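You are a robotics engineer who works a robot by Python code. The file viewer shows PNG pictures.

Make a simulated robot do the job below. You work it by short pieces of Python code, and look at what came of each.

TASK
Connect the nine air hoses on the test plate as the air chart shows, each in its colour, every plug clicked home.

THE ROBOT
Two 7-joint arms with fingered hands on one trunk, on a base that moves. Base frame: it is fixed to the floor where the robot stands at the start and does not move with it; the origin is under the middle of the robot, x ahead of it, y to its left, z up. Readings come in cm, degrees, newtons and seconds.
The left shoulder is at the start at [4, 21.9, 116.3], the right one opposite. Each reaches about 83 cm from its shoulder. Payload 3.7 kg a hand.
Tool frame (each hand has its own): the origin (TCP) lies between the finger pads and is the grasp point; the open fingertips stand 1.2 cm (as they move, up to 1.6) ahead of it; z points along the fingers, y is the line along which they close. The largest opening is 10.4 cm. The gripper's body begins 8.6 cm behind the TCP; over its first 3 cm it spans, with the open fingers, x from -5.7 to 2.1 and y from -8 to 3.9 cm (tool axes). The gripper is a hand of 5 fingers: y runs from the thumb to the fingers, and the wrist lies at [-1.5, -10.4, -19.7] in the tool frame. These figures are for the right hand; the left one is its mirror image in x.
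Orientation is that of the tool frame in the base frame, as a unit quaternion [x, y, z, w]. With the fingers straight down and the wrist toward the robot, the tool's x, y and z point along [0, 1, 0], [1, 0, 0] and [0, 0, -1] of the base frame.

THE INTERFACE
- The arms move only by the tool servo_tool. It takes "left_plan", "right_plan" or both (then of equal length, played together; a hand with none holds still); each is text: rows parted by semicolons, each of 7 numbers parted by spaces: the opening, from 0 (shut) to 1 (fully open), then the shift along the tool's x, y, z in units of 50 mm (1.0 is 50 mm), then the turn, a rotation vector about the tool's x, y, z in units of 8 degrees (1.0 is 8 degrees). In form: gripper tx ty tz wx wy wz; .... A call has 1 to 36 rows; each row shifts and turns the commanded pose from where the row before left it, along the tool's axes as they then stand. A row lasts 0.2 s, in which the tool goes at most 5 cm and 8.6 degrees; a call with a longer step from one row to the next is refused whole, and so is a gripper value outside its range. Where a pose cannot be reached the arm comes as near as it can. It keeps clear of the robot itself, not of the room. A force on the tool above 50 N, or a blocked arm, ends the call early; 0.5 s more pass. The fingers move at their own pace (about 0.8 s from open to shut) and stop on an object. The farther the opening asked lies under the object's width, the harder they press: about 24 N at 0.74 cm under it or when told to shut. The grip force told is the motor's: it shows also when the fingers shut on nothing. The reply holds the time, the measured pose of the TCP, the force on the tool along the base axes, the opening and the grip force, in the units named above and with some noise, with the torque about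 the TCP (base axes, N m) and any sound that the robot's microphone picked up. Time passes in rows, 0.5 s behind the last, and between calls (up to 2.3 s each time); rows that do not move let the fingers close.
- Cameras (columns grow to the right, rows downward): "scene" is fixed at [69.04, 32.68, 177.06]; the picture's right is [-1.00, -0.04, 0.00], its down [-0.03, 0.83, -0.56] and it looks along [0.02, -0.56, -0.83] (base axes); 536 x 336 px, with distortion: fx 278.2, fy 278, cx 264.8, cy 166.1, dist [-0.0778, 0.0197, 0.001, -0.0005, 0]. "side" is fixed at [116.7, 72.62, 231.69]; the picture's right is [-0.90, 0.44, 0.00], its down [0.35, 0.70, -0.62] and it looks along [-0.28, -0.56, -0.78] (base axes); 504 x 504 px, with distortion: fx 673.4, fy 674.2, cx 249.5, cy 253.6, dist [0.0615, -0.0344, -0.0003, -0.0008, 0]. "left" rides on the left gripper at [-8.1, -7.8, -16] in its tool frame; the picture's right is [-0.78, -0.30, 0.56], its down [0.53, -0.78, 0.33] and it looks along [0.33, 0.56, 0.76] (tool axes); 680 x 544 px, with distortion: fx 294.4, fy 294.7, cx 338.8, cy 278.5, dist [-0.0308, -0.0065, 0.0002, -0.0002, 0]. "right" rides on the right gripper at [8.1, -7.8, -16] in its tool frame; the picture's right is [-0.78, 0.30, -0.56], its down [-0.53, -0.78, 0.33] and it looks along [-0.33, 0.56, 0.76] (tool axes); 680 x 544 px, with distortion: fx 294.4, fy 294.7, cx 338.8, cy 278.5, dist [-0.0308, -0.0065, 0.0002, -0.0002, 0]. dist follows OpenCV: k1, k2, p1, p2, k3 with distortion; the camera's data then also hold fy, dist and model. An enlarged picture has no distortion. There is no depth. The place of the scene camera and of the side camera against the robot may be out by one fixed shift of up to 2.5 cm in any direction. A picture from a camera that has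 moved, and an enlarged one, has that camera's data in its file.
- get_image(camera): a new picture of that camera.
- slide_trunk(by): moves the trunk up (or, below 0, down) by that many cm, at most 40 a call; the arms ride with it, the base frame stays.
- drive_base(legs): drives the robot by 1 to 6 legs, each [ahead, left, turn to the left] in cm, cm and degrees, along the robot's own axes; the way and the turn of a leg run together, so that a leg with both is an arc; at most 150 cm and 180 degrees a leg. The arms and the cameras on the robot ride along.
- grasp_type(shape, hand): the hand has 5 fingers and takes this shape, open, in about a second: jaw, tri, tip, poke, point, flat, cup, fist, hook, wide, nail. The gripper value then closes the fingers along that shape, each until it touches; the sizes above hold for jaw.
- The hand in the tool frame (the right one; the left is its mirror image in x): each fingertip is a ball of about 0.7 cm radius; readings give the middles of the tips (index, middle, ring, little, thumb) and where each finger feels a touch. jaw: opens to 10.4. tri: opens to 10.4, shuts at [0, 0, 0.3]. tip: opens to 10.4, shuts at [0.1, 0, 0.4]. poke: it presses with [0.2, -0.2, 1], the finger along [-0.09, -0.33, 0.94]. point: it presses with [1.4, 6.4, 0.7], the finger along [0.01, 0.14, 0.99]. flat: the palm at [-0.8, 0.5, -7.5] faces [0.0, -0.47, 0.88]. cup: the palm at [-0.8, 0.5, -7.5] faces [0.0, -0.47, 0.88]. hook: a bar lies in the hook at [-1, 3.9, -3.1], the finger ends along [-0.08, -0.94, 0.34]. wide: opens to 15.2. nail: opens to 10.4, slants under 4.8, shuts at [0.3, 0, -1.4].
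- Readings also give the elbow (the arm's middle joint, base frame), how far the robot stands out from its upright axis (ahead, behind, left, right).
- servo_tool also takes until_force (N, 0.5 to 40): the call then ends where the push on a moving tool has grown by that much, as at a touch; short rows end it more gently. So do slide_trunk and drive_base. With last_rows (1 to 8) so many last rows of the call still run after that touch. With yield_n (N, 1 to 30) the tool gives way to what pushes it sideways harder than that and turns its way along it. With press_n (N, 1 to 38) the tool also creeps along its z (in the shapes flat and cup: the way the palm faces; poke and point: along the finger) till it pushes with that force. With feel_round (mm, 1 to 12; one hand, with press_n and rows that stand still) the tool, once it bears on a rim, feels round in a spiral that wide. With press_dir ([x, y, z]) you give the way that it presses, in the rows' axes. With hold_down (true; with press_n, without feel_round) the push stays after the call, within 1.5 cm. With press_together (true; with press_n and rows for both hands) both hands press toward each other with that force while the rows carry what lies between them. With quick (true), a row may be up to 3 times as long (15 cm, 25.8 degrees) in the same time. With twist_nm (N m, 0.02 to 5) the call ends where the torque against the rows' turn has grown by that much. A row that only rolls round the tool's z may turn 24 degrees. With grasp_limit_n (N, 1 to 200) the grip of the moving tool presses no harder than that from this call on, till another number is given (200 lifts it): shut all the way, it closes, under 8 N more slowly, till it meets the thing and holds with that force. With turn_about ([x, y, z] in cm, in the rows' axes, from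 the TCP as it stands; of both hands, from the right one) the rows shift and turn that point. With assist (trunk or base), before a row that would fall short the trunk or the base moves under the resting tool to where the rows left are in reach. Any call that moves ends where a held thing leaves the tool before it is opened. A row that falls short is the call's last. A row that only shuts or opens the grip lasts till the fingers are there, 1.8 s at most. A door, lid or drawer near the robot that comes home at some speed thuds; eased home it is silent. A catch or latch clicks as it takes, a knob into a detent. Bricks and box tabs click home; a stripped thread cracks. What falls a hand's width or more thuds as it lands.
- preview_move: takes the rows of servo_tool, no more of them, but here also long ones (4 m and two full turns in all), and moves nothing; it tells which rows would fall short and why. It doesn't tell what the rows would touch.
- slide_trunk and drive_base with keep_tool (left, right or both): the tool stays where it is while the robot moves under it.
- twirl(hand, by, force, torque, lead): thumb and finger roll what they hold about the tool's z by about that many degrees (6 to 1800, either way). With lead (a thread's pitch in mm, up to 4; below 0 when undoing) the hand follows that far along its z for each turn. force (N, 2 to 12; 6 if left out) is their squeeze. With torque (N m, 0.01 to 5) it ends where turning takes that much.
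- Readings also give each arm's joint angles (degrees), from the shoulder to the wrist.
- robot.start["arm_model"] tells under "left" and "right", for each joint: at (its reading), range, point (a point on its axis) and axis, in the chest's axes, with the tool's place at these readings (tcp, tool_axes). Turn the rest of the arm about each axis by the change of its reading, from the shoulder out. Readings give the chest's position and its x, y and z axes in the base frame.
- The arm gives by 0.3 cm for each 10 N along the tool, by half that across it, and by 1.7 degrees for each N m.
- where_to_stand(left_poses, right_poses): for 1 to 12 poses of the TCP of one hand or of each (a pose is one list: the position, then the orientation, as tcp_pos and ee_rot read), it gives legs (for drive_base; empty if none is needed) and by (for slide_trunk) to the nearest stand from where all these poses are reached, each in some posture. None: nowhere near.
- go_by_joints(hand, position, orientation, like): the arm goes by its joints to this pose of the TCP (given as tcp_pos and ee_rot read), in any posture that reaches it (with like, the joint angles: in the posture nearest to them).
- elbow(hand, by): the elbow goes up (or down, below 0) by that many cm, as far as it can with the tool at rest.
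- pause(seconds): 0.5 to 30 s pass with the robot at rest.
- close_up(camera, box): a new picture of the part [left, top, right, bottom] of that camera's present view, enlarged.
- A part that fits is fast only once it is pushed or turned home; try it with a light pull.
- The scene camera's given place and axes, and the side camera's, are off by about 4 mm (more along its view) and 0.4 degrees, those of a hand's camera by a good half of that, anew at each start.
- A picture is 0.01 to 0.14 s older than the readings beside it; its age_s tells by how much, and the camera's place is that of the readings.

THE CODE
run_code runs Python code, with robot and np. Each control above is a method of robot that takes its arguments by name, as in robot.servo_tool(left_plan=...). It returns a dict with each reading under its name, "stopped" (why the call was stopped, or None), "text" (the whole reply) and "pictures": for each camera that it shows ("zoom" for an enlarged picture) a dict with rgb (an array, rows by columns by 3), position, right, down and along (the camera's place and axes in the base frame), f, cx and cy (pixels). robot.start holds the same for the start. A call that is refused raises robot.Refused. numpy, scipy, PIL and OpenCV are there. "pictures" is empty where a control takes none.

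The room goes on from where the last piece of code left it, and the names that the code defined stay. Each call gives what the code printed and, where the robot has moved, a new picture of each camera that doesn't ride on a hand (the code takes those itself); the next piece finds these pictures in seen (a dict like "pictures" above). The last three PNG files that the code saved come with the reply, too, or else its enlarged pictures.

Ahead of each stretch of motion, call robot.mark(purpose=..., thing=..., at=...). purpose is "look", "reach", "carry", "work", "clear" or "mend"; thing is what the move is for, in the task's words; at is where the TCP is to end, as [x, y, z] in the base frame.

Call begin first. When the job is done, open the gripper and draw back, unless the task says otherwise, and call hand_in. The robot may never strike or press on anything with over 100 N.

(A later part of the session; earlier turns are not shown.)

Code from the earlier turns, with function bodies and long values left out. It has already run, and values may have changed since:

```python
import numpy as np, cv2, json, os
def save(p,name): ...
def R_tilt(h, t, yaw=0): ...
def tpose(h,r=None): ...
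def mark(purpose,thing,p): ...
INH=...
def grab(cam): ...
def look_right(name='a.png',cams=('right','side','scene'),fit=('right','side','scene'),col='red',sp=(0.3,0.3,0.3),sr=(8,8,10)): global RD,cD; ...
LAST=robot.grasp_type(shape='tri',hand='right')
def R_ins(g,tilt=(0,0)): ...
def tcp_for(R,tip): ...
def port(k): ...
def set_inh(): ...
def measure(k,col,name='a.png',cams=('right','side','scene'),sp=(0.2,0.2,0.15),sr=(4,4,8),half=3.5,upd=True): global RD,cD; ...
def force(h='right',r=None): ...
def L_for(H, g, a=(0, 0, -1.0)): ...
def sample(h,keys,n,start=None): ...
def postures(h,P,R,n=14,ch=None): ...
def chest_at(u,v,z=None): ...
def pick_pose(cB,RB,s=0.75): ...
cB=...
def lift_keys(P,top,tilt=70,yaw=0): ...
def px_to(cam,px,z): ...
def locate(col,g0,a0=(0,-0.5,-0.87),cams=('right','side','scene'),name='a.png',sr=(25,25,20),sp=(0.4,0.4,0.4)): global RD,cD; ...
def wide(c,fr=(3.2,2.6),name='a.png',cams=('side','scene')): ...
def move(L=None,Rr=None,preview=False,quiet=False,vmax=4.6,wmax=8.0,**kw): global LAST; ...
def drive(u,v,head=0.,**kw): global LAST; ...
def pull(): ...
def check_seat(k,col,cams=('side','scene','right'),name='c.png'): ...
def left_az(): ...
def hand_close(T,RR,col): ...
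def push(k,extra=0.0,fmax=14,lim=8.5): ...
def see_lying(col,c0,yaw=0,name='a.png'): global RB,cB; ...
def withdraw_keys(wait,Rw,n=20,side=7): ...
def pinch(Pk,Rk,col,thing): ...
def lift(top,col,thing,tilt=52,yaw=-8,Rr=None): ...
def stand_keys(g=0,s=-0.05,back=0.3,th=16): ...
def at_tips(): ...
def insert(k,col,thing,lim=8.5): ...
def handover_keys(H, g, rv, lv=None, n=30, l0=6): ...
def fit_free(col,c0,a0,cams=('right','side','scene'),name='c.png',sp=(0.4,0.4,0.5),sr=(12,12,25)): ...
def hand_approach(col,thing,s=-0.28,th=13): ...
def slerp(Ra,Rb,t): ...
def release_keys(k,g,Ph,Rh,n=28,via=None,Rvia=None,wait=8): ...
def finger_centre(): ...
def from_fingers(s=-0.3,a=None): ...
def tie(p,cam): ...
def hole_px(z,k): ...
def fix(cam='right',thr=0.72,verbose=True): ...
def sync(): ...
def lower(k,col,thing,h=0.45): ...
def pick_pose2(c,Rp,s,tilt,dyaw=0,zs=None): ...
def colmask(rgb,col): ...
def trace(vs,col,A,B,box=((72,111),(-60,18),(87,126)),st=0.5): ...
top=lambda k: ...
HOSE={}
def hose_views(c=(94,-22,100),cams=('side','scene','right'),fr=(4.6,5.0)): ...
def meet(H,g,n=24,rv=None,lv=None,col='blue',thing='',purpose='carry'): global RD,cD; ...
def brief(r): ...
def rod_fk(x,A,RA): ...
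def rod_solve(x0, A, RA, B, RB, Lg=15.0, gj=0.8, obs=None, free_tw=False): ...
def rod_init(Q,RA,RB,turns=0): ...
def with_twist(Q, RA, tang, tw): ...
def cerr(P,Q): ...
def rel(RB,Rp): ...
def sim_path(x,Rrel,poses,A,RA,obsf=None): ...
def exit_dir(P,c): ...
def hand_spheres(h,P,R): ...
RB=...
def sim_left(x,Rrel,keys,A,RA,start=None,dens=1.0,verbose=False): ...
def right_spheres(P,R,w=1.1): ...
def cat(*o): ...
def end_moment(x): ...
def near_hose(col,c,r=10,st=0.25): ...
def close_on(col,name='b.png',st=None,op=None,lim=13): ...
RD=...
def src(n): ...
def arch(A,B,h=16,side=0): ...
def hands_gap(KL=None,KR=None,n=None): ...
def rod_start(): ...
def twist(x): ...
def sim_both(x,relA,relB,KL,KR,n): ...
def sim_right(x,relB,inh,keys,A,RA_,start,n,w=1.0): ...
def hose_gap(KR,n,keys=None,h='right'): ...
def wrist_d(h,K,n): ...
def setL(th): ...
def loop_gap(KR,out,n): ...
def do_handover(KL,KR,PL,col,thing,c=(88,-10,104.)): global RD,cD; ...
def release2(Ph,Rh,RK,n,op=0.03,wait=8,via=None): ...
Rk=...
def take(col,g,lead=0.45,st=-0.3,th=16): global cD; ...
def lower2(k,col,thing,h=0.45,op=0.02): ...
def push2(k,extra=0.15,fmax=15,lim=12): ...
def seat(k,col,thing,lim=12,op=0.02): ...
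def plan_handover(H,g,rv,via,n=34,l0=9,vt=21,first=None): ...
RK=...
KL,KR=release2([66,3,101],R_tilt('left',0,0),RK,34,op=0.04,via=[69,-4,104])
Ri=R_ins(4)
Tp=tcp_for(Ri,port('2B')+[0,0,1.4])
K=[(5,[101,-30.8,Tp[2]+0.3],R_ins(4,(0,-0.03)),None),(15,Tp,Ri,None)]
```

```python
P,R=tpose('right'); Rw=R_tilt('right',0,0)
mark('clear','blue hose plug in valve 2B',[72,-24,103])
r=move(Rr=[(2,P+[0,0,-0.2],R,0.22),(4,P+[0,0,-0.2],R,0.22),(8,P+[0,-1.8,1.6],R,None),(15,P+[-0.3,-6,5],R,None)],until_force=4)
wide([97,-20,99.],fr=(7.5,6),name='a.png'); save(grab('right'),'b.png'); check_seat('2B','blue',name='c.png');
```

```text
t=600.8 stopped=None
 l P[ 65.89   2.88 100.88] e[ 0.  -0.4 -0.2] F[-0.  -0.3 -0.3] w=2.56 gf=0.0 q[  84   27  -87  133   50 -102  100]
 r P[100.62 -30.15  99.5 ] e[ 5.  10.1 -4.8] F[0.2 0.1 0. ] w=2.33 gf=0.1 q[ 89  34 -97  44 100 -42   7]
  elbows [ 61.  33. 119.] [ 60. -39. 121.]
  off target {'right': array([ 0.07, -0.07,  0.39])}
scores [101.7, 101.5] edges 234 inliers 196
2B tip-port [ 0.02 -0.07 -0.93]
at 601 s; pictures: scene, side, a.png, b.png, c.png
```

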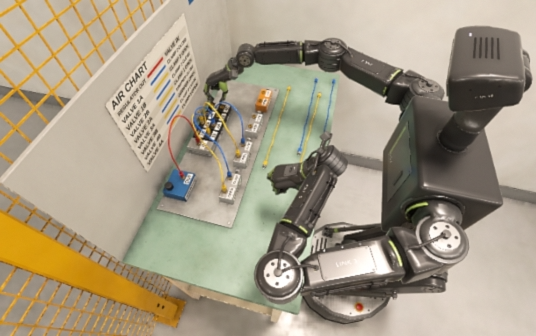

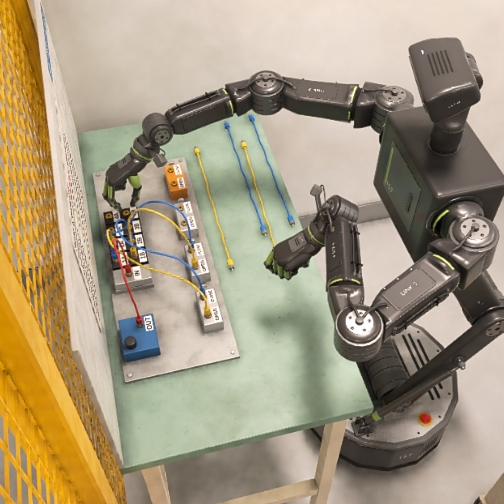

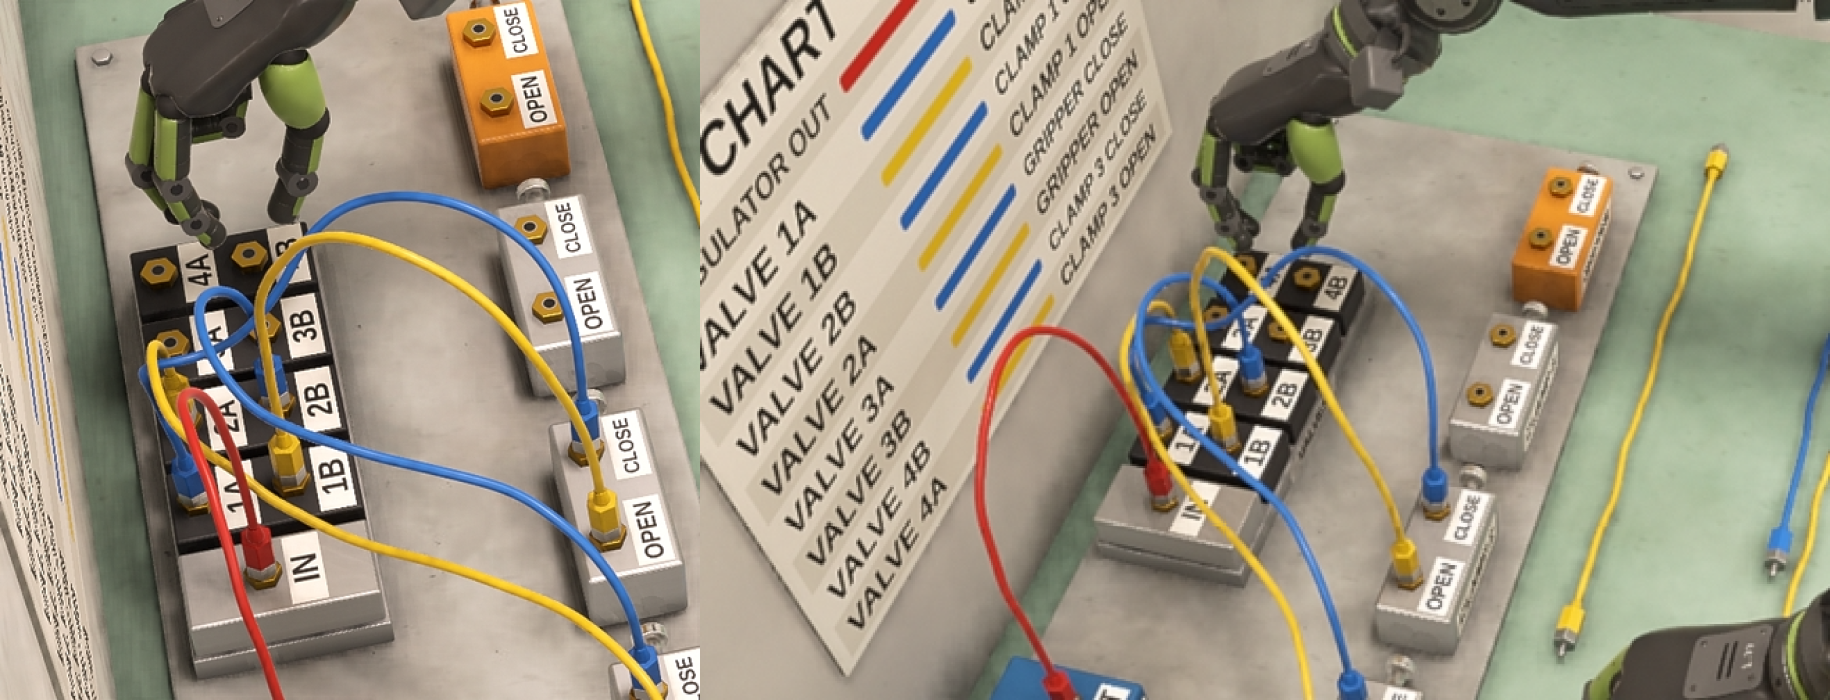

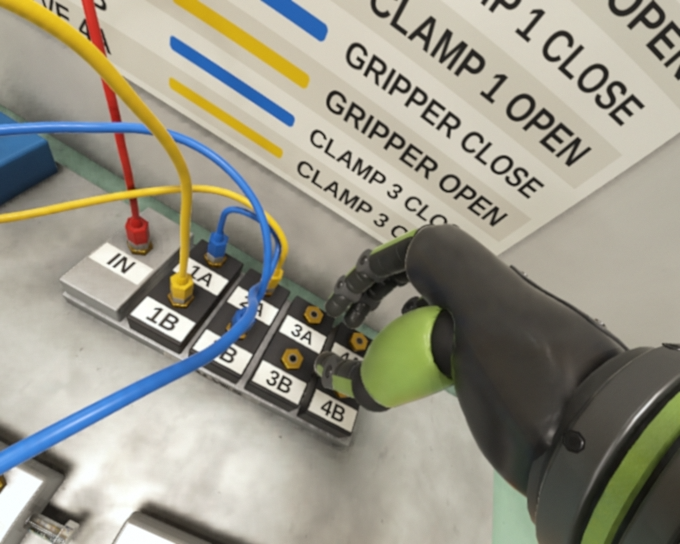

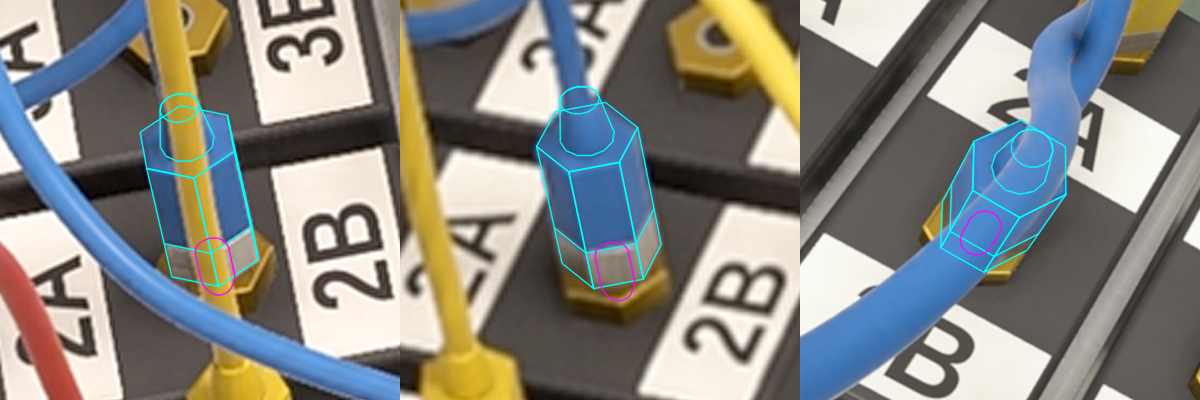

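```python
vs=hose_views(c=(94,-14,100))
HOSE['b1']=trace(vs,'blue',top('1A'),top('C2C'),box=((80,111),(-34,-15),(92,112))); HOSE['b2']=trace(vs,'blue',top('2B'),top('C1C'),box=((80,111),(-26,4),(92,112))); HOSE['y1']=trace(vs,'yellow',top('1B'),top('C2O'))
P,R=tpose('right')
K=[(5,[96,-33,102],slerp(R,Rw,0.4),None),(11,[83,-31,104],Rw,None),(18,[70,-21,103],Rw,0.25)]
print(hose_gap(K,18),hands_gap(None,K).min())
for bu,bv in((30,-18),(29,-18),(30,-15),(31,-20)):
    ch=chest_at(bu,bv); o=[]
    tests=[('left',[63.5,-12,85.4],Rk),('left',[63,-6,110],R_tilt('left',40,-8)),('left',[64,0,131.3],R_tilt('left',52,-8)),('right',[63.5,-14,89],R_tilt('right',14,0)),('right',port('3B')+[0,0,2.5],R_tilt('right',-10,0)),
           ('left',[82,-14,121],R_tilt('left',28,8)),('left',)+L_for([77,-34,107],-55),('right',[77,-34,107],R_tilt('right',-12,-55)),('right',port('GO')+[0,0,2.3],R_tilt('right',-10,-55))]
    for h,p,r_ in tests:
        s=postures(h,np.array(p,float),r_,n=5,ch=ch); o.append(s[0][0] if s else None)
    print(bu,bv,o)
```

```text
blue len 38.7 [[106, -19, 95], [106, -20, 97], [105, -23, 97], [103, -24, 97], [101, -24, 99], [99, -25, 101], [96, -25, 104], [94, -24, 105], [91, -23, 105], [88, -21, 103], [87, -19, 101], [86, -17, 98], [86, -17, 95]]
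blue len 42.1 [[101, -24, 95], [102, -24, 98], [103, -23, 101], [103, -20, 103], [103, -17, 104], [102, -14, 103], [99, -12, 103], [97, -9, 103], [94, -7, 104], [91, -6, 103], [89, -5, 100], [87, -3, 98], [86, -2, 95]]
yellow len 40.4 [[101, -19, 95], [101, -19, 99], [101, -19, 102], [100, -19, 106], [99, -18, 108], [97, -17, 111], [95, -15, 111], [93, -14, 109], [91, -13, 107], [89, -13, 104], [87, -11, 101], [87, -11, 98], [86, -11, 95]]
{'y1': (np.float64(9.4), 0), 'b1': (np.float64(4.5), 0), 'r': (np.float64(15.1), 0), 'y2': (np.float64(6.2), 0), 'b2': (np.float64(4.4), 0)} 4.7
30 -18 [12, 7, 6, 15, 40, 16, 20, 17, 23]
29 -18 [14, 9, 6, 15, 37, 16, 20, 17, 24]
30 -15 [13, 12, 6, 15, 43, 15, 16, 17, 25]
31 -20 [9, 3, 4, 13, 40, 17, 23, 17, 21]
at 601 s; pictures: 2610_zoom.png, 2612_zoom.png
```

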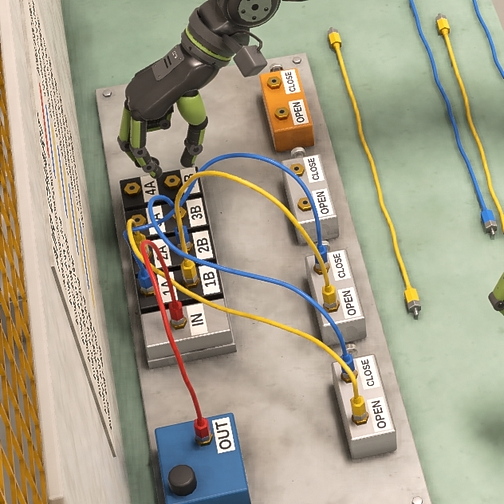

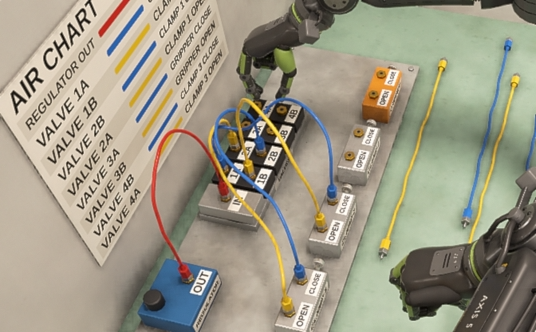

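```python
if move(Rr=K,preview=True):
    move(Rr=K)
    mark('reach','yellow hose for valve 3B',[63.5,-12,85.3]); drive(29.5,-16.5)
    see_lying('yellow',(63.5,-13),0,name='c.png')
    Pk,Rk=pick_pose(cB,RB,s=0.85); print(Pk,Rk[:,1])
    K=[(10,[Pk[0],Pk[1],91.5],Rk,0.25)]
    if move(L=K,preview=True):
        move(L=K); see_lying('yellow',cB[:2],0,name='a.png'); save(grab('left'),'b.png')
        Pk,Rk=pick_pose(cB,RB,s=0.85); print(Pk)
```

```text
18 rows: every row is in reach
t=605.1 stopped=None
 l P[ 65.87   2.88 100.89] e[ 0.  -0.4 -0.2] F[-0.6  0.1 -0.3] w=2.56 gf=0.0 q[  84   27  -87  133   49 -102  100]
 r P[ 69.93 -21.09 102.96] e[0.3 0.  0.1] F[ 0.5 -0.3  0.3] w=2.54 gf=0.1 q[ 110   60 -111  135   58  -72   82]
  elbows [ 61.  33. 119.] [ 49. -49. 127.]
  off target {'right': array([-0.07, -0.09, -0.04])}
base (array([ 29.8 , -16.58,   0.  ]), -12.6) [25.63, -23.15, 121.75]
t=607.1 stopped=None
 l P[ 67.56 -12.95 100.84] e[-0.2 -0.4 -0.1] F[-0.3 -0.6 -0.5] w=2.56 gf=0.0 q[  84   27  -87  133   49 -102  100]
 r P[ 71.43 -36.83 102.94] e[0.1 0.1 0.2] F[-0.8 -0.1  0.2] w=2.54 gf=0.1 q[ 110   60 -111  135   58  -72   82]
  elbows [ 63.  18. 119.] [ 50. -65. 128.]
scores [69.9, 69.8] edges 163 inliers 138
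[ 63.68 -12.98  86.65] [ 0.04  1.   -0.03]
[ 63.73 -11.88  86.  ] [ 1.   -0.04  0.  ]
10 rows: every row is in reach
t=610.2 stopped=None
 l P[ 63.68 -11.68  91.41] e[-2.6 -0.1 -0.1] F[-0.2 -0.   0.6] w=2.56 gf=0.0 q[  73   29 -100  136   30  -99  105]
 r P[ 71.37 -36.73 102.94] e[0.2 0.1 0.2] F[-0.1  0.2 -0.1] w=2.54 gf=0.1 q[ 111   60 -111  135   58  -72   82]
  elbows [ 61.  18. 113.] [ 50. -65. 127.]
  off target {'left': array([-0.05,  0.19, -0.09])}
scores [127.3, 127.3] edges 279 inliers 209
[ 63.51 -12.89  86.65] [ 0.05  1.   -0.03]
[ 63.56 -11.79  86.  ]
at 610 s; pictures: scene, side, c.png, a.png, b.png
```

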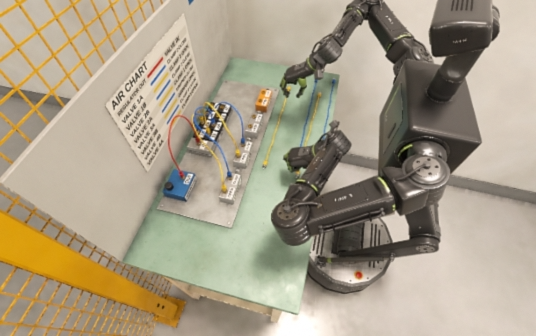

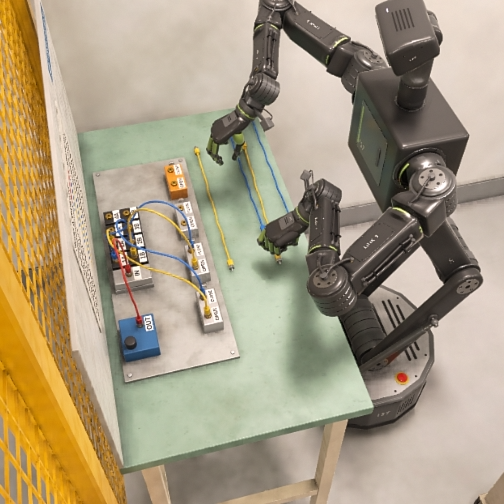

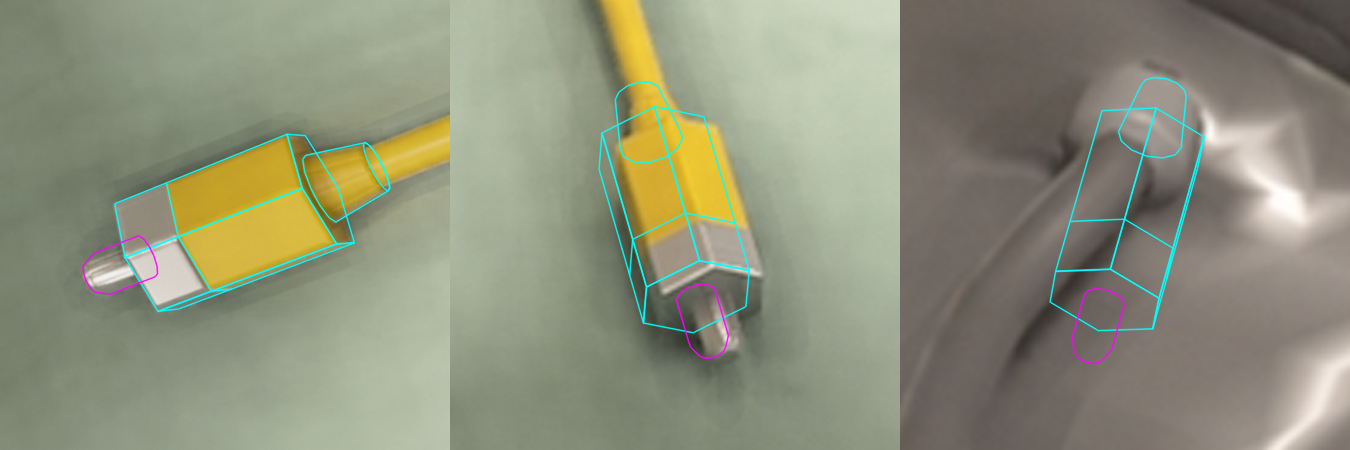

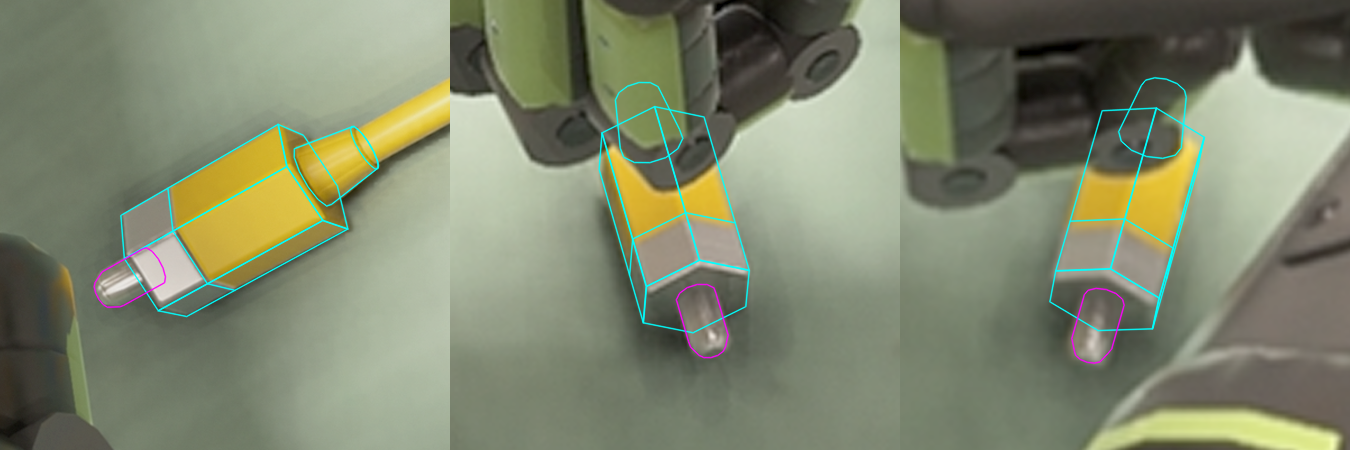

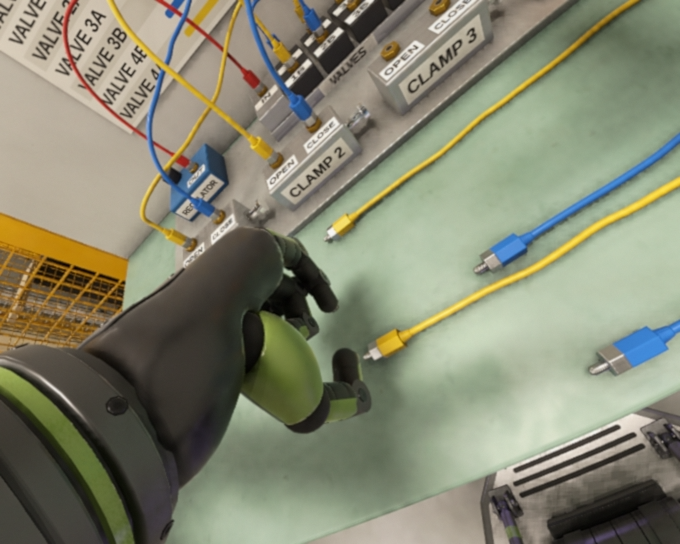

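```python
def pick_and_lift(col,thing,tp):
    K=[(7,Pk+[0,0,0.7],Rk,0.25)]
    if not move(L=K,preview=True): return
    move(L=K,quiet=True); print(tpose('left')[0],force('left'))
    pinch(Pk,Rk,col,thing); c=INH['left'][0]; a=INH['left'][1][:,2]
    if 0.8<LAST['left_grip_width']<1.2 and abs(c[0]+1.2)<0.35 and abs(c[2]+1.3)<0.35 and a[0]>0.97:
        P,R=tpose('left'); K=lift_keys(P,tp,52,-8); g=hands_gap(K).min(); print('gap',g,wrist_d('left',K,28).min())
        if g>3: return lift(tp,col,thing)
pick_and_lift('yellow','yellow hose for valve 3B',[63.3,0,131.1]); wide([63,-16,92.],fr=(7,5.5),name='c.png')
```

```text
7 rows: every row is in reach
[ 63.56 -11.77  86.67] [ 0.61  0.03 -0.3 ]
[ 63.57 -11.72  85.27] [-0.06  1.73  3.1 ] None
[ 63.57 -11.68  85.07] w 1.29 13.8 [-0.28  1.09 -1.47 -0.29 -1.43 -1.62]
scores [50.9, 50.9] edges 98 inliers 95
left in hand [-1.07  0.1  -1.3 ] theta 90.5 swivel 0.2 axis [0.05 1.   0.01]
at 614 s; pictures: scene, side, a.png, c.png
```

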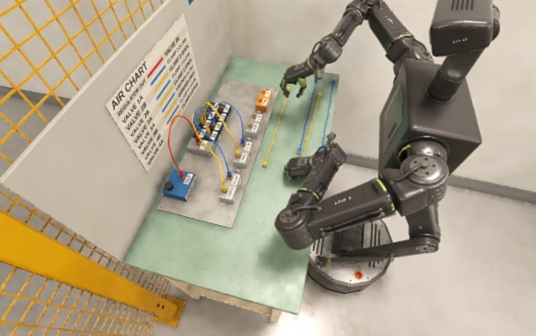

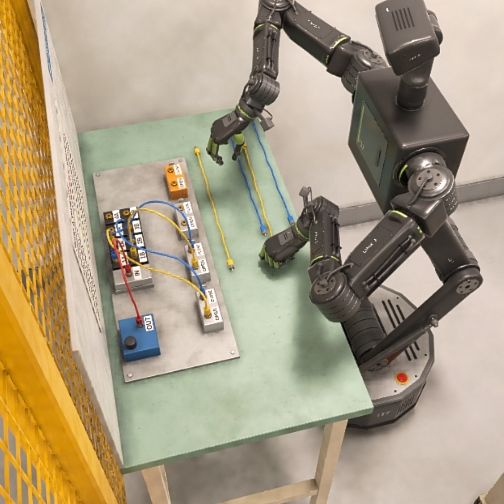

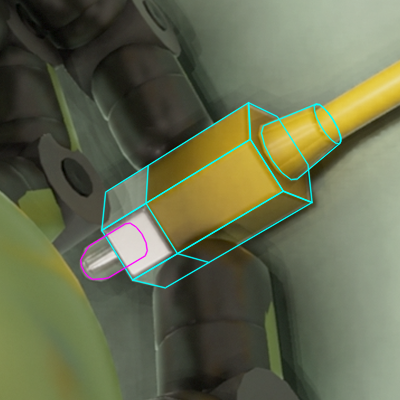

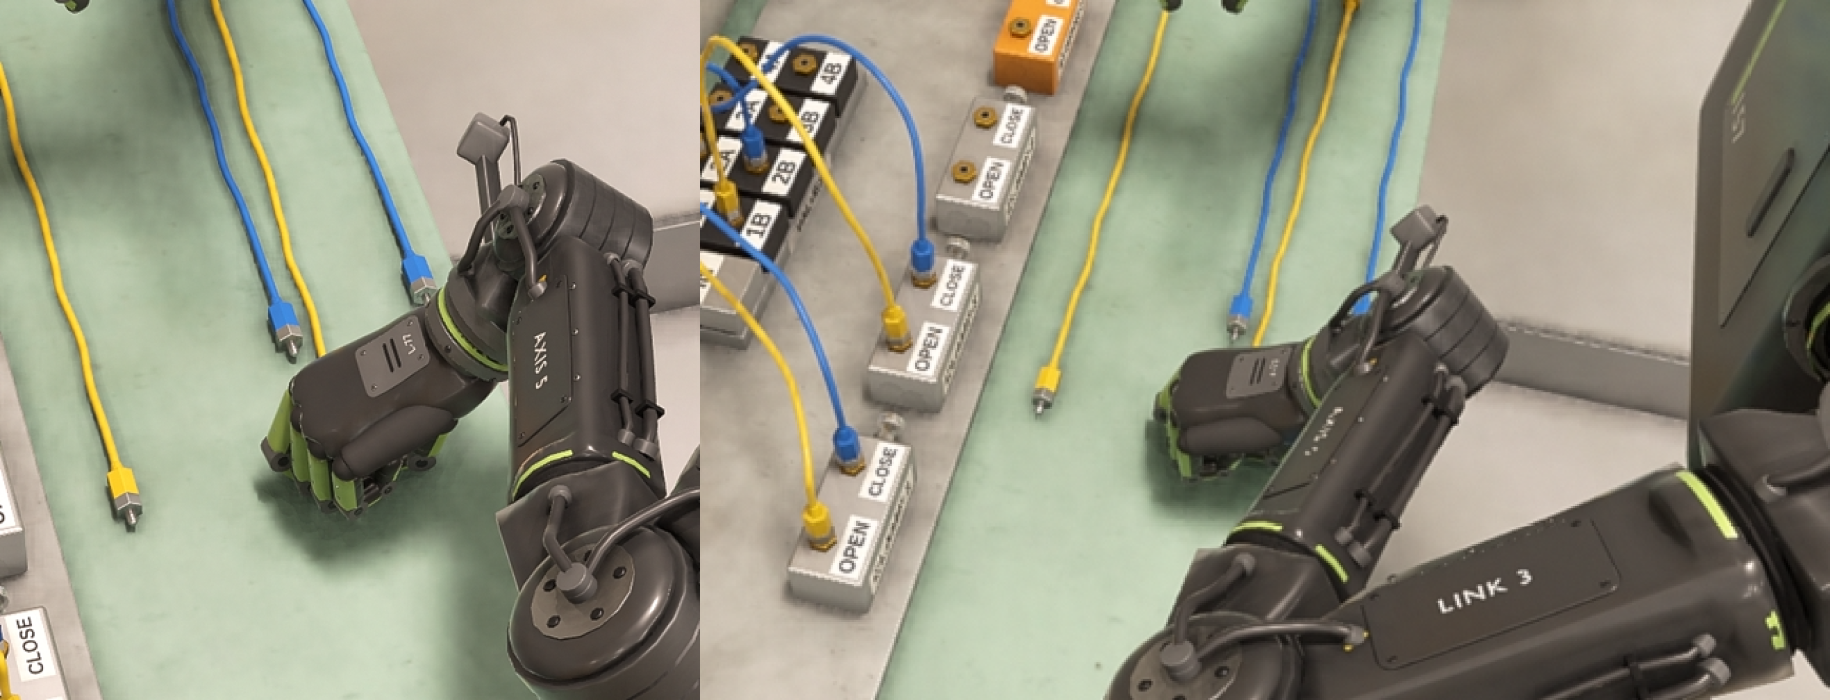

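```python
print(LAST.get('left_touch'))
P,R=tpose('left'); tp=[63.3,0,131.1]; print(hands_gap(lift_keys(P,tp,52,-8)).min())
lift(tp,'yellow','yellow hose for valve 3B'); wide([63,-16,92.],fr=(7,5.5),name='c.png')
```

```text
[[-0.33, 0.82, -1.51], None, None, None, [-0.32, -0.93, -1.5]]
8.1
28 rows: every row is in reach
t=620.1 stopped=None
 l P[ 63.45  -0.19 131.19] e[-8.2 52.1  0. ] F[-0.7 -0.2 -0.5] w=0.79 gf=23.7 q[ 158   22 -105  121   99 -108   52]
 r P[ 71.37 -36.74 102.93] e[0.2 0.1 0.1] F[-0.1  0.1 -0.4] w=2.54 gf=0.1 q[ 111   59 -111  135   58  -72   82]
  | left_touch: [[-0.39, 0.56, -1.5], -, -, -, [-0.47, -0.78, -1.46]]
  elbows [ 46.  15. 150.] [ 50. -65. 127.]
  off target {'left': array([ 0.15, -0.19,  0.09])}
[-0.47  1.06 -1.37 -0.41 -1.32 -1.58]
scores [43.3, 43.3] edges 97 inliers 92
left in hand [-1.07  0.13 -1.17] theta 91.6 swivel 1.6 axis [0.11 0.58 0.81]
at 620 s; pictures: scene, side, a.png, b.png, c.png
```

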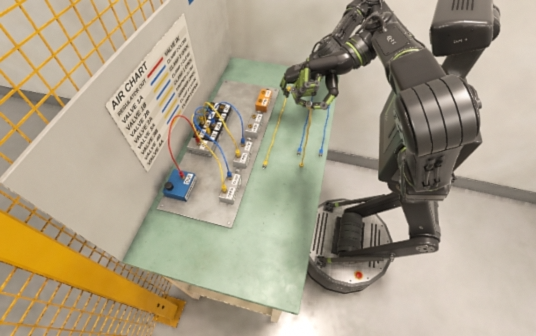

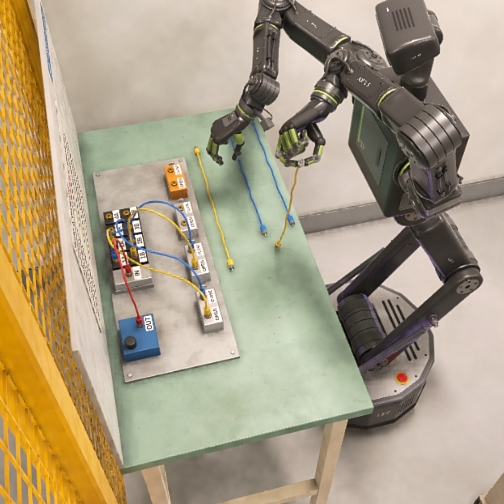

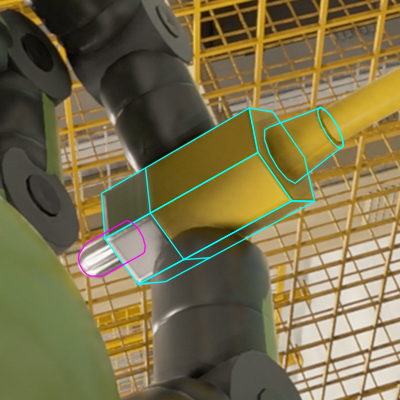

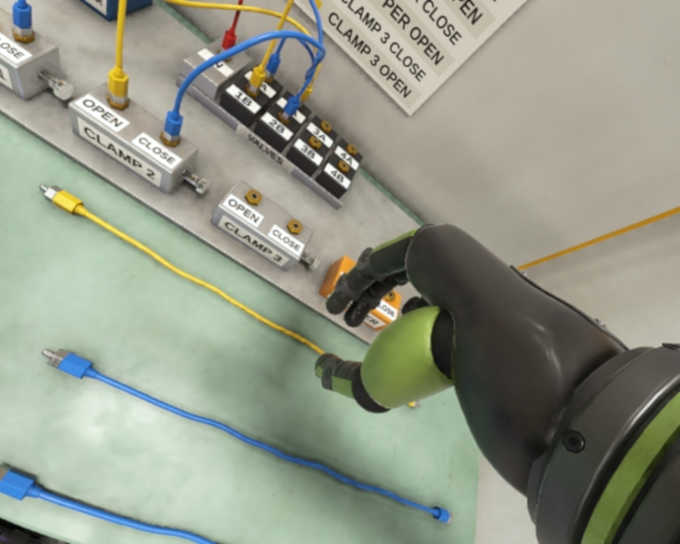

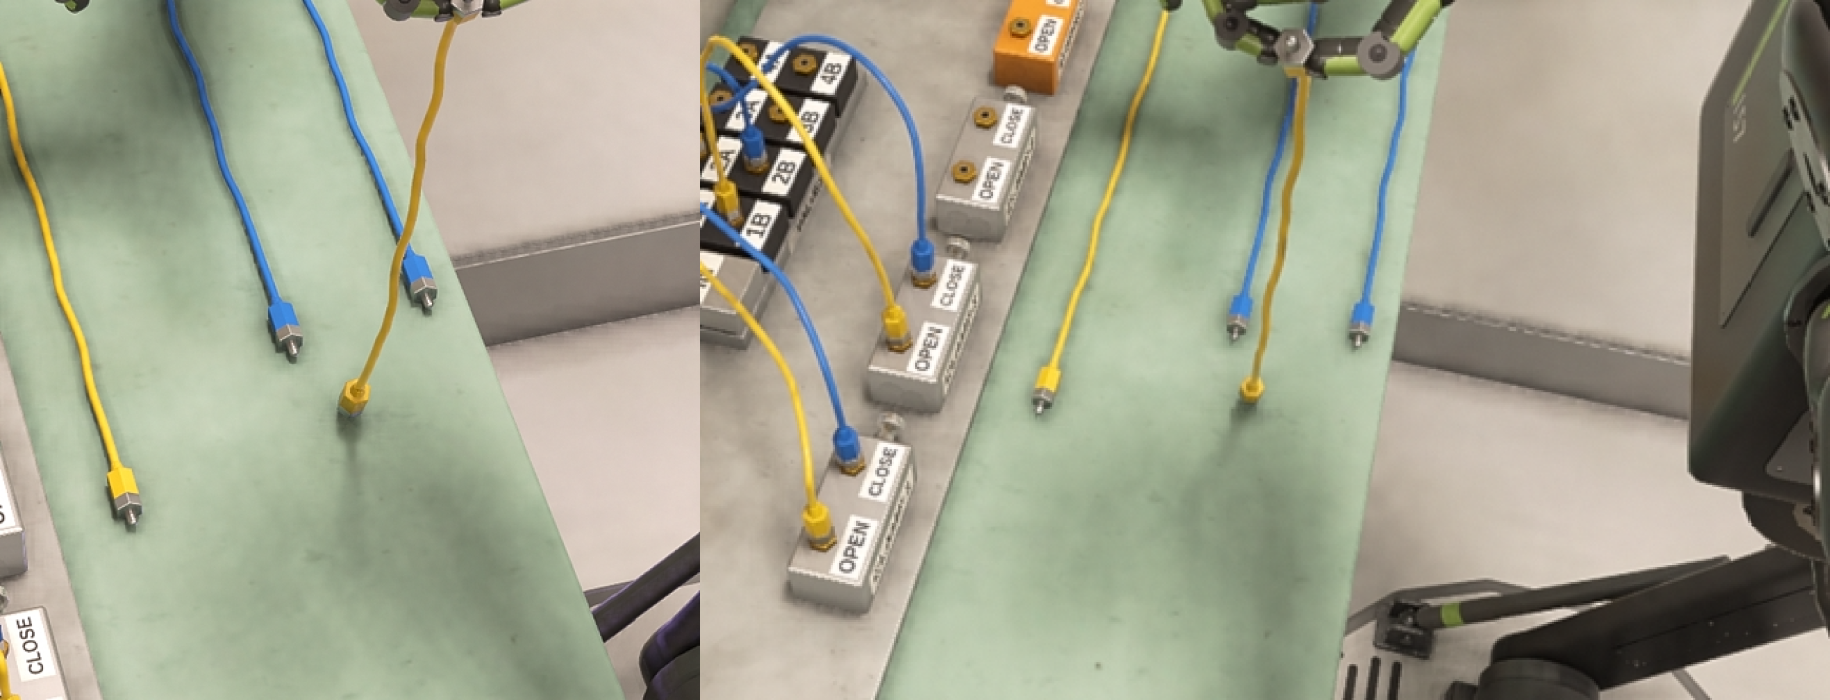

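```python
def come_beside(col,px,g,thing,n=14):
    g0=px_to('side',px,88.4); print(g0)
    locate(col,g0,(0.05,-0.4,-0.9),cams=('side','scene'),name='c.png',sr=(25,25,20),sp=(0.5,0.5,0.3))
    if not(-0.7<RD[1,2]<-0.15 and abs(RD[0,2])<0.3): print('odd lean'); return
    T,RR,K=stand_keys(g,s=-0.25,back=0.25); print(T,RR[:,2])
    K1=[(n,T-RD[:,2]*4.5-RR[:,0]*4.0,RR,0.25)]; print(hands_gap(None,K1).min(),wrist_d('right',K1,n).min())
    if move(Rr=K1,preview=True):
        mark('reach',thing,T); move(Rr=K1); look_right(col=col,name='a.png'); save(grab('right'),'b.png'); return True
come_beside('yellow',(278,244),-15,'yellow hose for valve 3B, far plug')
```

```text
[ 62.7 -15.6  88.4]
scores [75.1, 75.0] edges 95 inliers 86
plug [ 62.77 -15.42  88.46] [ 0.02 -0.38 -0.92] in hand [21.33 -8.48 14.52] [-0.38  0.02  0.92] tips in plug frame [array([-16.87,  20.57,  -4.91]), array([-18.41,  21.11,  -4.31]), array([-19.36,  17.28,  -4.83])]
[ 62.64 -15.26  89.04] [ 0.08 -0.12 -0.99]
12.5 25.0
14 rows: every row is in reach
t=624.0 stopped=None
 l P[ 63.39  -0.   131.09] e[-8.2 51.9  0.1] F[-0.2  0.3  0.4] w=0.79 gf=23.9 q[ 158   22 -105  121   99 -108   52]
 r P[ 61.87 -17.27  93.61] e[-13.2  -5.5  -6.1] F[-0.4  0.5  0.2] w=2.54 gf=0.1 q[  91    0 -112  127   54 -109  140]
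  | left_touch: [[-0.33, 0.66, -1.43], -, -, -, [-0.37, -0.86, -1.41]]
  elbows [ 45.  15. 150.] [ 65. -37. 121.]
  off target {'right': array([0.21, 0.14, 0.02])}
scores [100.0, 99.7] edges 162 inliers 127
plug [ 62.74 -14.69  88.58] [ 0.04 -0.43 -0.9 ] in hand [ 3.18 -0.24  4.75] [-0.32  0.04  0.95] tips in plug frame [array([-3.12,  3.08, -3.23]), array([-4.79,  3.16, -2.76]), array([-4.6 , -0.77, -3.29])]
at 624 s; pictures: scene, side, c.png, a.png, b.png
```

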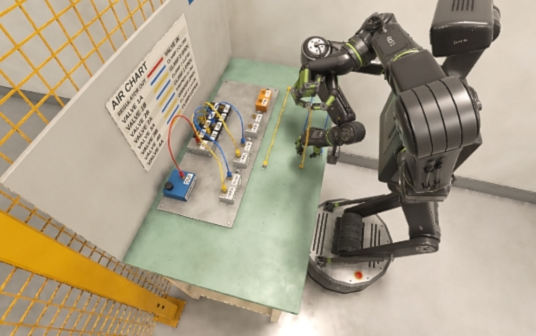

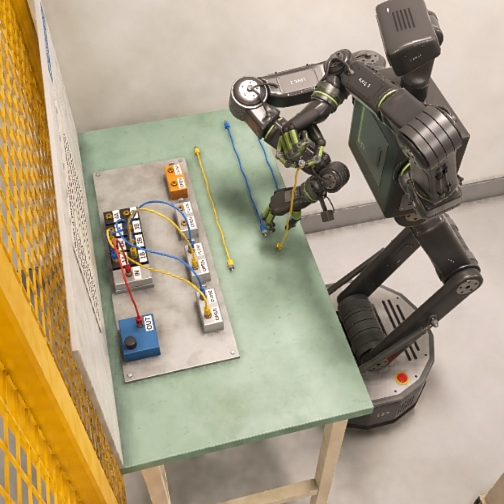

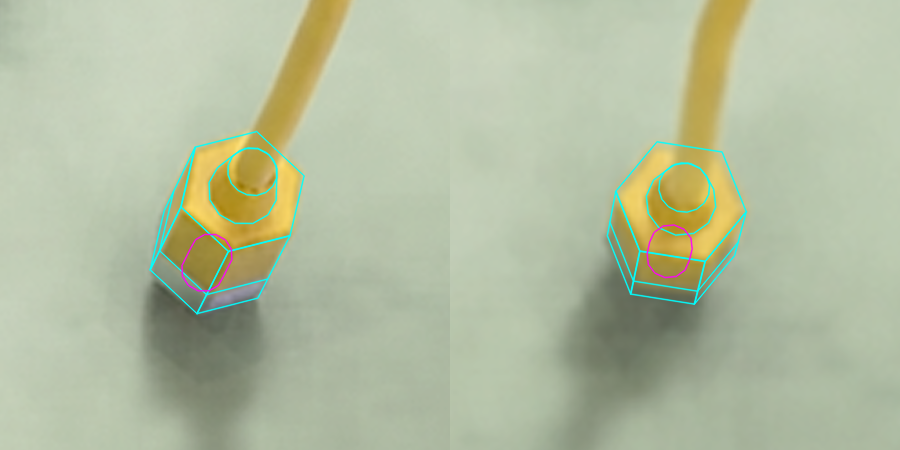

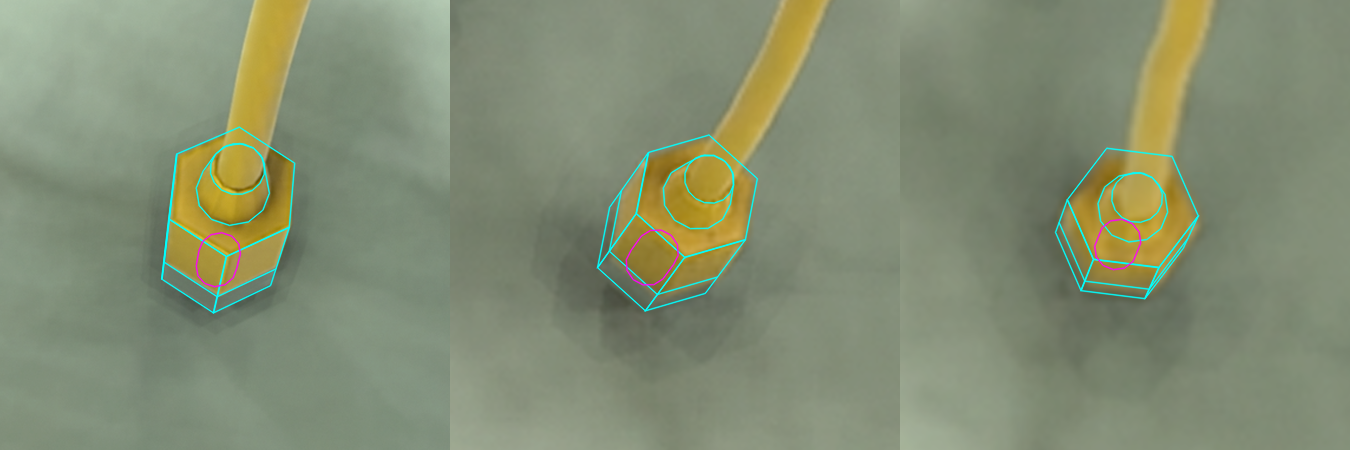

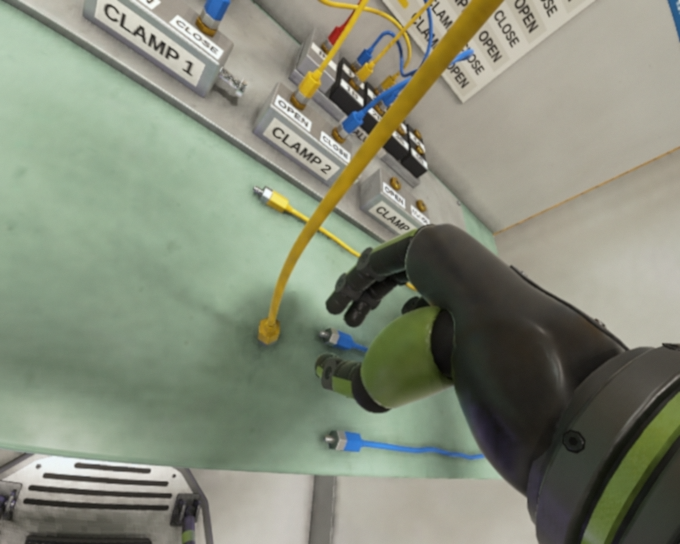

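```python
GO_=0.04
take('yellow',-15,st=-0.35)
```

```text
scores [89.0, 88.9] edges 154 inliers 133
plug [ 62.66 -14.26  88.32] [ 0.05 -0.45 -0.89] in hand [-0.02  0.01  0.92] [-0.29  0.    0.96] tips in plug frame [array([ 1.06,  1.54, -0.77]), array([-0.65,  1.99, -0.24]), array([-0.47, -1.75, -0.66])]
at tips [0.15 0.01] s -0.58 axis [-0.29  0.    0.96]
at tips [0.15 0.01] s -0.58 axis [-0.29  0.    0.96]
t=628.7 stopped=None
 l P[ 63.42   0.02 131.1 ] e[-8.2 51.9  0.1] F[ 0.2  0.2 -0.2] w=0.79 gf=23.8 q[ 158   22 -105  121   99 -108   52]
 r P[ 62.49 -14.12  89.15] e[-12.5  -8.4  -8.6] F[-0.  -0.4  2.4] w=0.79 gf=12.7 q[  78   -4 -112  116   42 -115  131]
  | left_touch: [[-0.42, 0.6, -1.38], -, -, -, [-0.44, -0.86, -1.44]]
  | right_touch: [[0.76, 0.85, 0.14], [-0.52, 0.61, 0.79], -, -, [0.22, -0.46, 0.26]]
  elbows [ 45.  15. 150.] [ 64. -35. 115.]
  off target {'right': array([ 0.02, -0.1 ,  0.16])}
no ports
scores [39.0, 38.9] edges 103 inliers 87
plug [ 62.78 -14.23  88.44] [-0.12 -0.32 -0.94] in hand [0.06 0.2  0.75] [-0.2  -0.2   0.96] tips in plug frame [array([ 0.87,  0.08, -0.71]), array([-0.77,  1.07, -0.3 ]), array([-0.55, -1.21, -0.32])]
at tips [0.14 0.28] s -0.41 axis [-0.2  -0.2   0.96]
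[ 0.95  0.71  0.3  -0.99  0.97  0.37  0.09 -1.04  0.17]
at 629 s; pictures: scene, side, a.png, b.png
```

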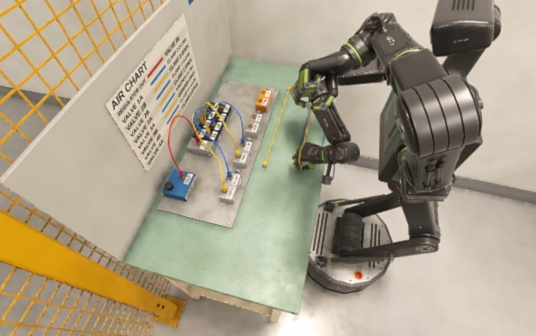

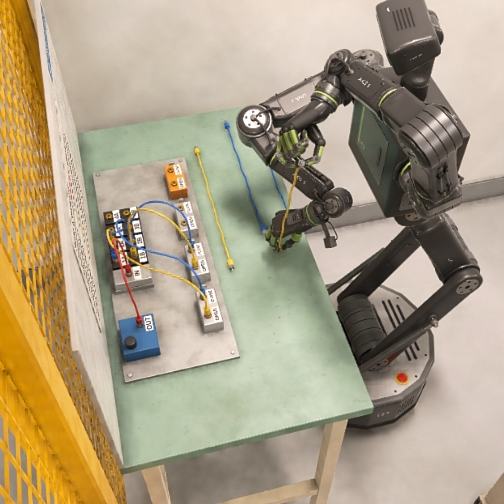

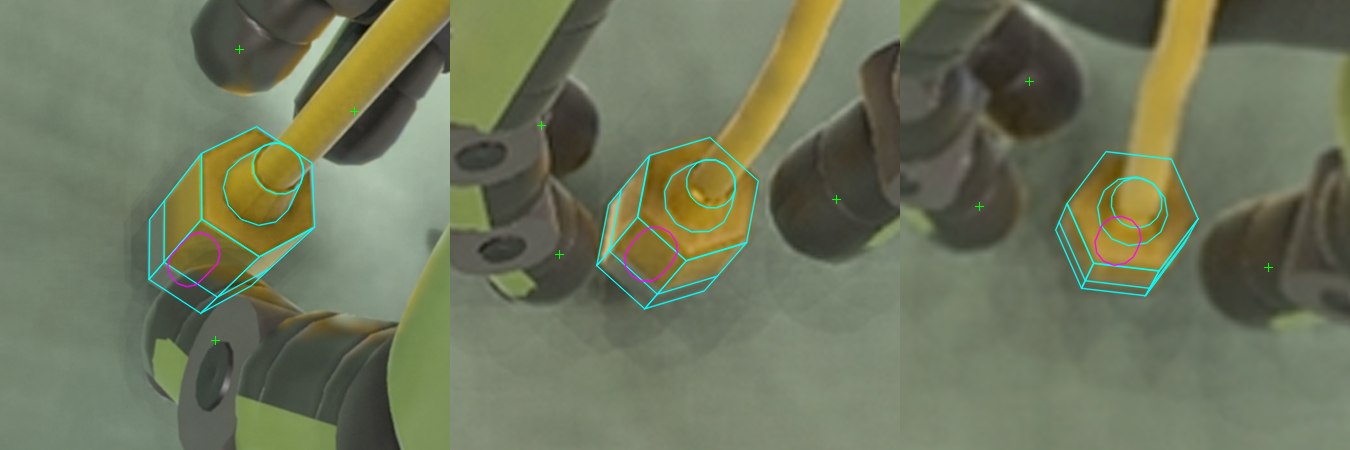

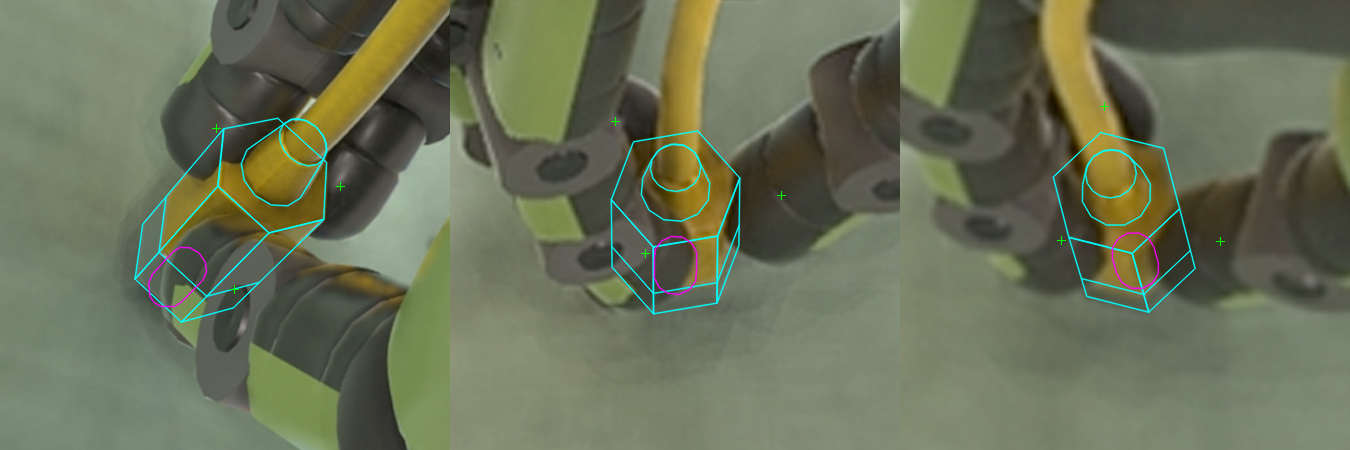

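```python
x0_,relA,relB=rod_start()
g1=6; Ri=R_ins(g1); Tp=tcp_for(Ri,port('3B')+[0,0,2.0]); P,R=tpose('right')
KR=[(5,P+[1.5,-1.5,5],slerp(R,Ri,0.15),None),(12,[76,-27,99],slerp(R,Ri,0.5),None),(19,[94,-32,99],slerp(R,Ri,0.9),None),(26,Tp,Ri,None)]
PLf=np.array([82,-15,122.]); RLf=R_tilt('left',28,8); KL=[(5,tpose('left')[0]+[1,-1.5,0.5],None,None),(26,PLf,RLf,None)]
x1_,Pq,A_,RA_=sim_both(x0_,relA,relB,KL,KR,26); A_=top('3B'); print(hands_gap(KL,KR).min(),hose_gap(KR,26),twist(x1_),Pq[::2].round().astype(int).tolist())
print([round(float(np.linalg.norm(a[0]-b[0]))) for a,b in zip(sample('left',KL,26),sample('right',KR,26))])
if move(L=KL,Rr=KR,preview=True):
    mark('carry','yellow hose plug for valve 3B',Tp); move(L=KL,Rr=KR,grasp_limit_n=30); fix(thr=0.6)
    measure('3B','yellow',name='a.png',sr=(8,8,10)); save(grab('right'),'b.png'); wide([94,-25,103.],fr=(6,4.4),name='c.png')
```

```text
11.4 {'y1': (np.float64(8.6), 26), 'b1': (np.float64(3.2), 26), 'r': (np.float64(14.2), 26), 'y2': (np.float64(5.3), 26), 'b2': (np.float64(3.3), 26)} 50.37381035878473 [[101, -29, 98], [99, -31, 103], [94, -33, 106], [88, -33, 107], [83, -31, 110], [82, -27, 114], [82, -23, 118], [82, -18, 122]]
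[44, 44, 43, 42, 41, 40, 39, 39, 38, 38, 38, 37, 37, 37, 37, 37, 37, 37, 37, 36, 36, 35, 35, 35, 34, 34, 34]
26 rows: every row is in reach
t=635.0 stopped=None
 l P[ 81.96 -15.23 121.97] e[ 8.  28.4 -0.3] F[ 0.1 -0.4  0.1] w=0.79 gf=24.4 q[ 126   -2 -106   71   85 -101   62]
 r P[100.5  -29.56  96.58] e[  7.9  11.8 -11.5] F[-0.1  0.3  0. ] w=0.27 gf=0.3 q[  93   26 -114   64   71  -26   55]
  | left_touch: [[-0.45, 0.6, -1.41], -, -, -, [-0.41, -0.78, -1.41]]
  | right_touch: [[0.69, 0.6, 0.31], [-0.39, 0.46, 0.49], -, -, [0.16, -0.57, 0.41]]
  elbows [ 60.   2. 140.] [ 63. -51. 122.]
  off target {'left': array([-0.04, -0.23, -0.03]), 'right': array([-0.18, -0.12, -0.38])}
fix right [0.02 0.01 0.01] raw-cam [ 0.05  0.06 -0.01] {'3B': (0.67, 0.0)}
scores [54.6, 54.2] edges 142 inliers 109
axis [ 0.08  0.05 -1.  ] in hand [0.13 0.04 0.83] [-0.16 -0.12  0.98] tip-port [-0.12  0.11  1.55]
at 635 s; pictures: scene, side, a.png, b.png, c.png
```

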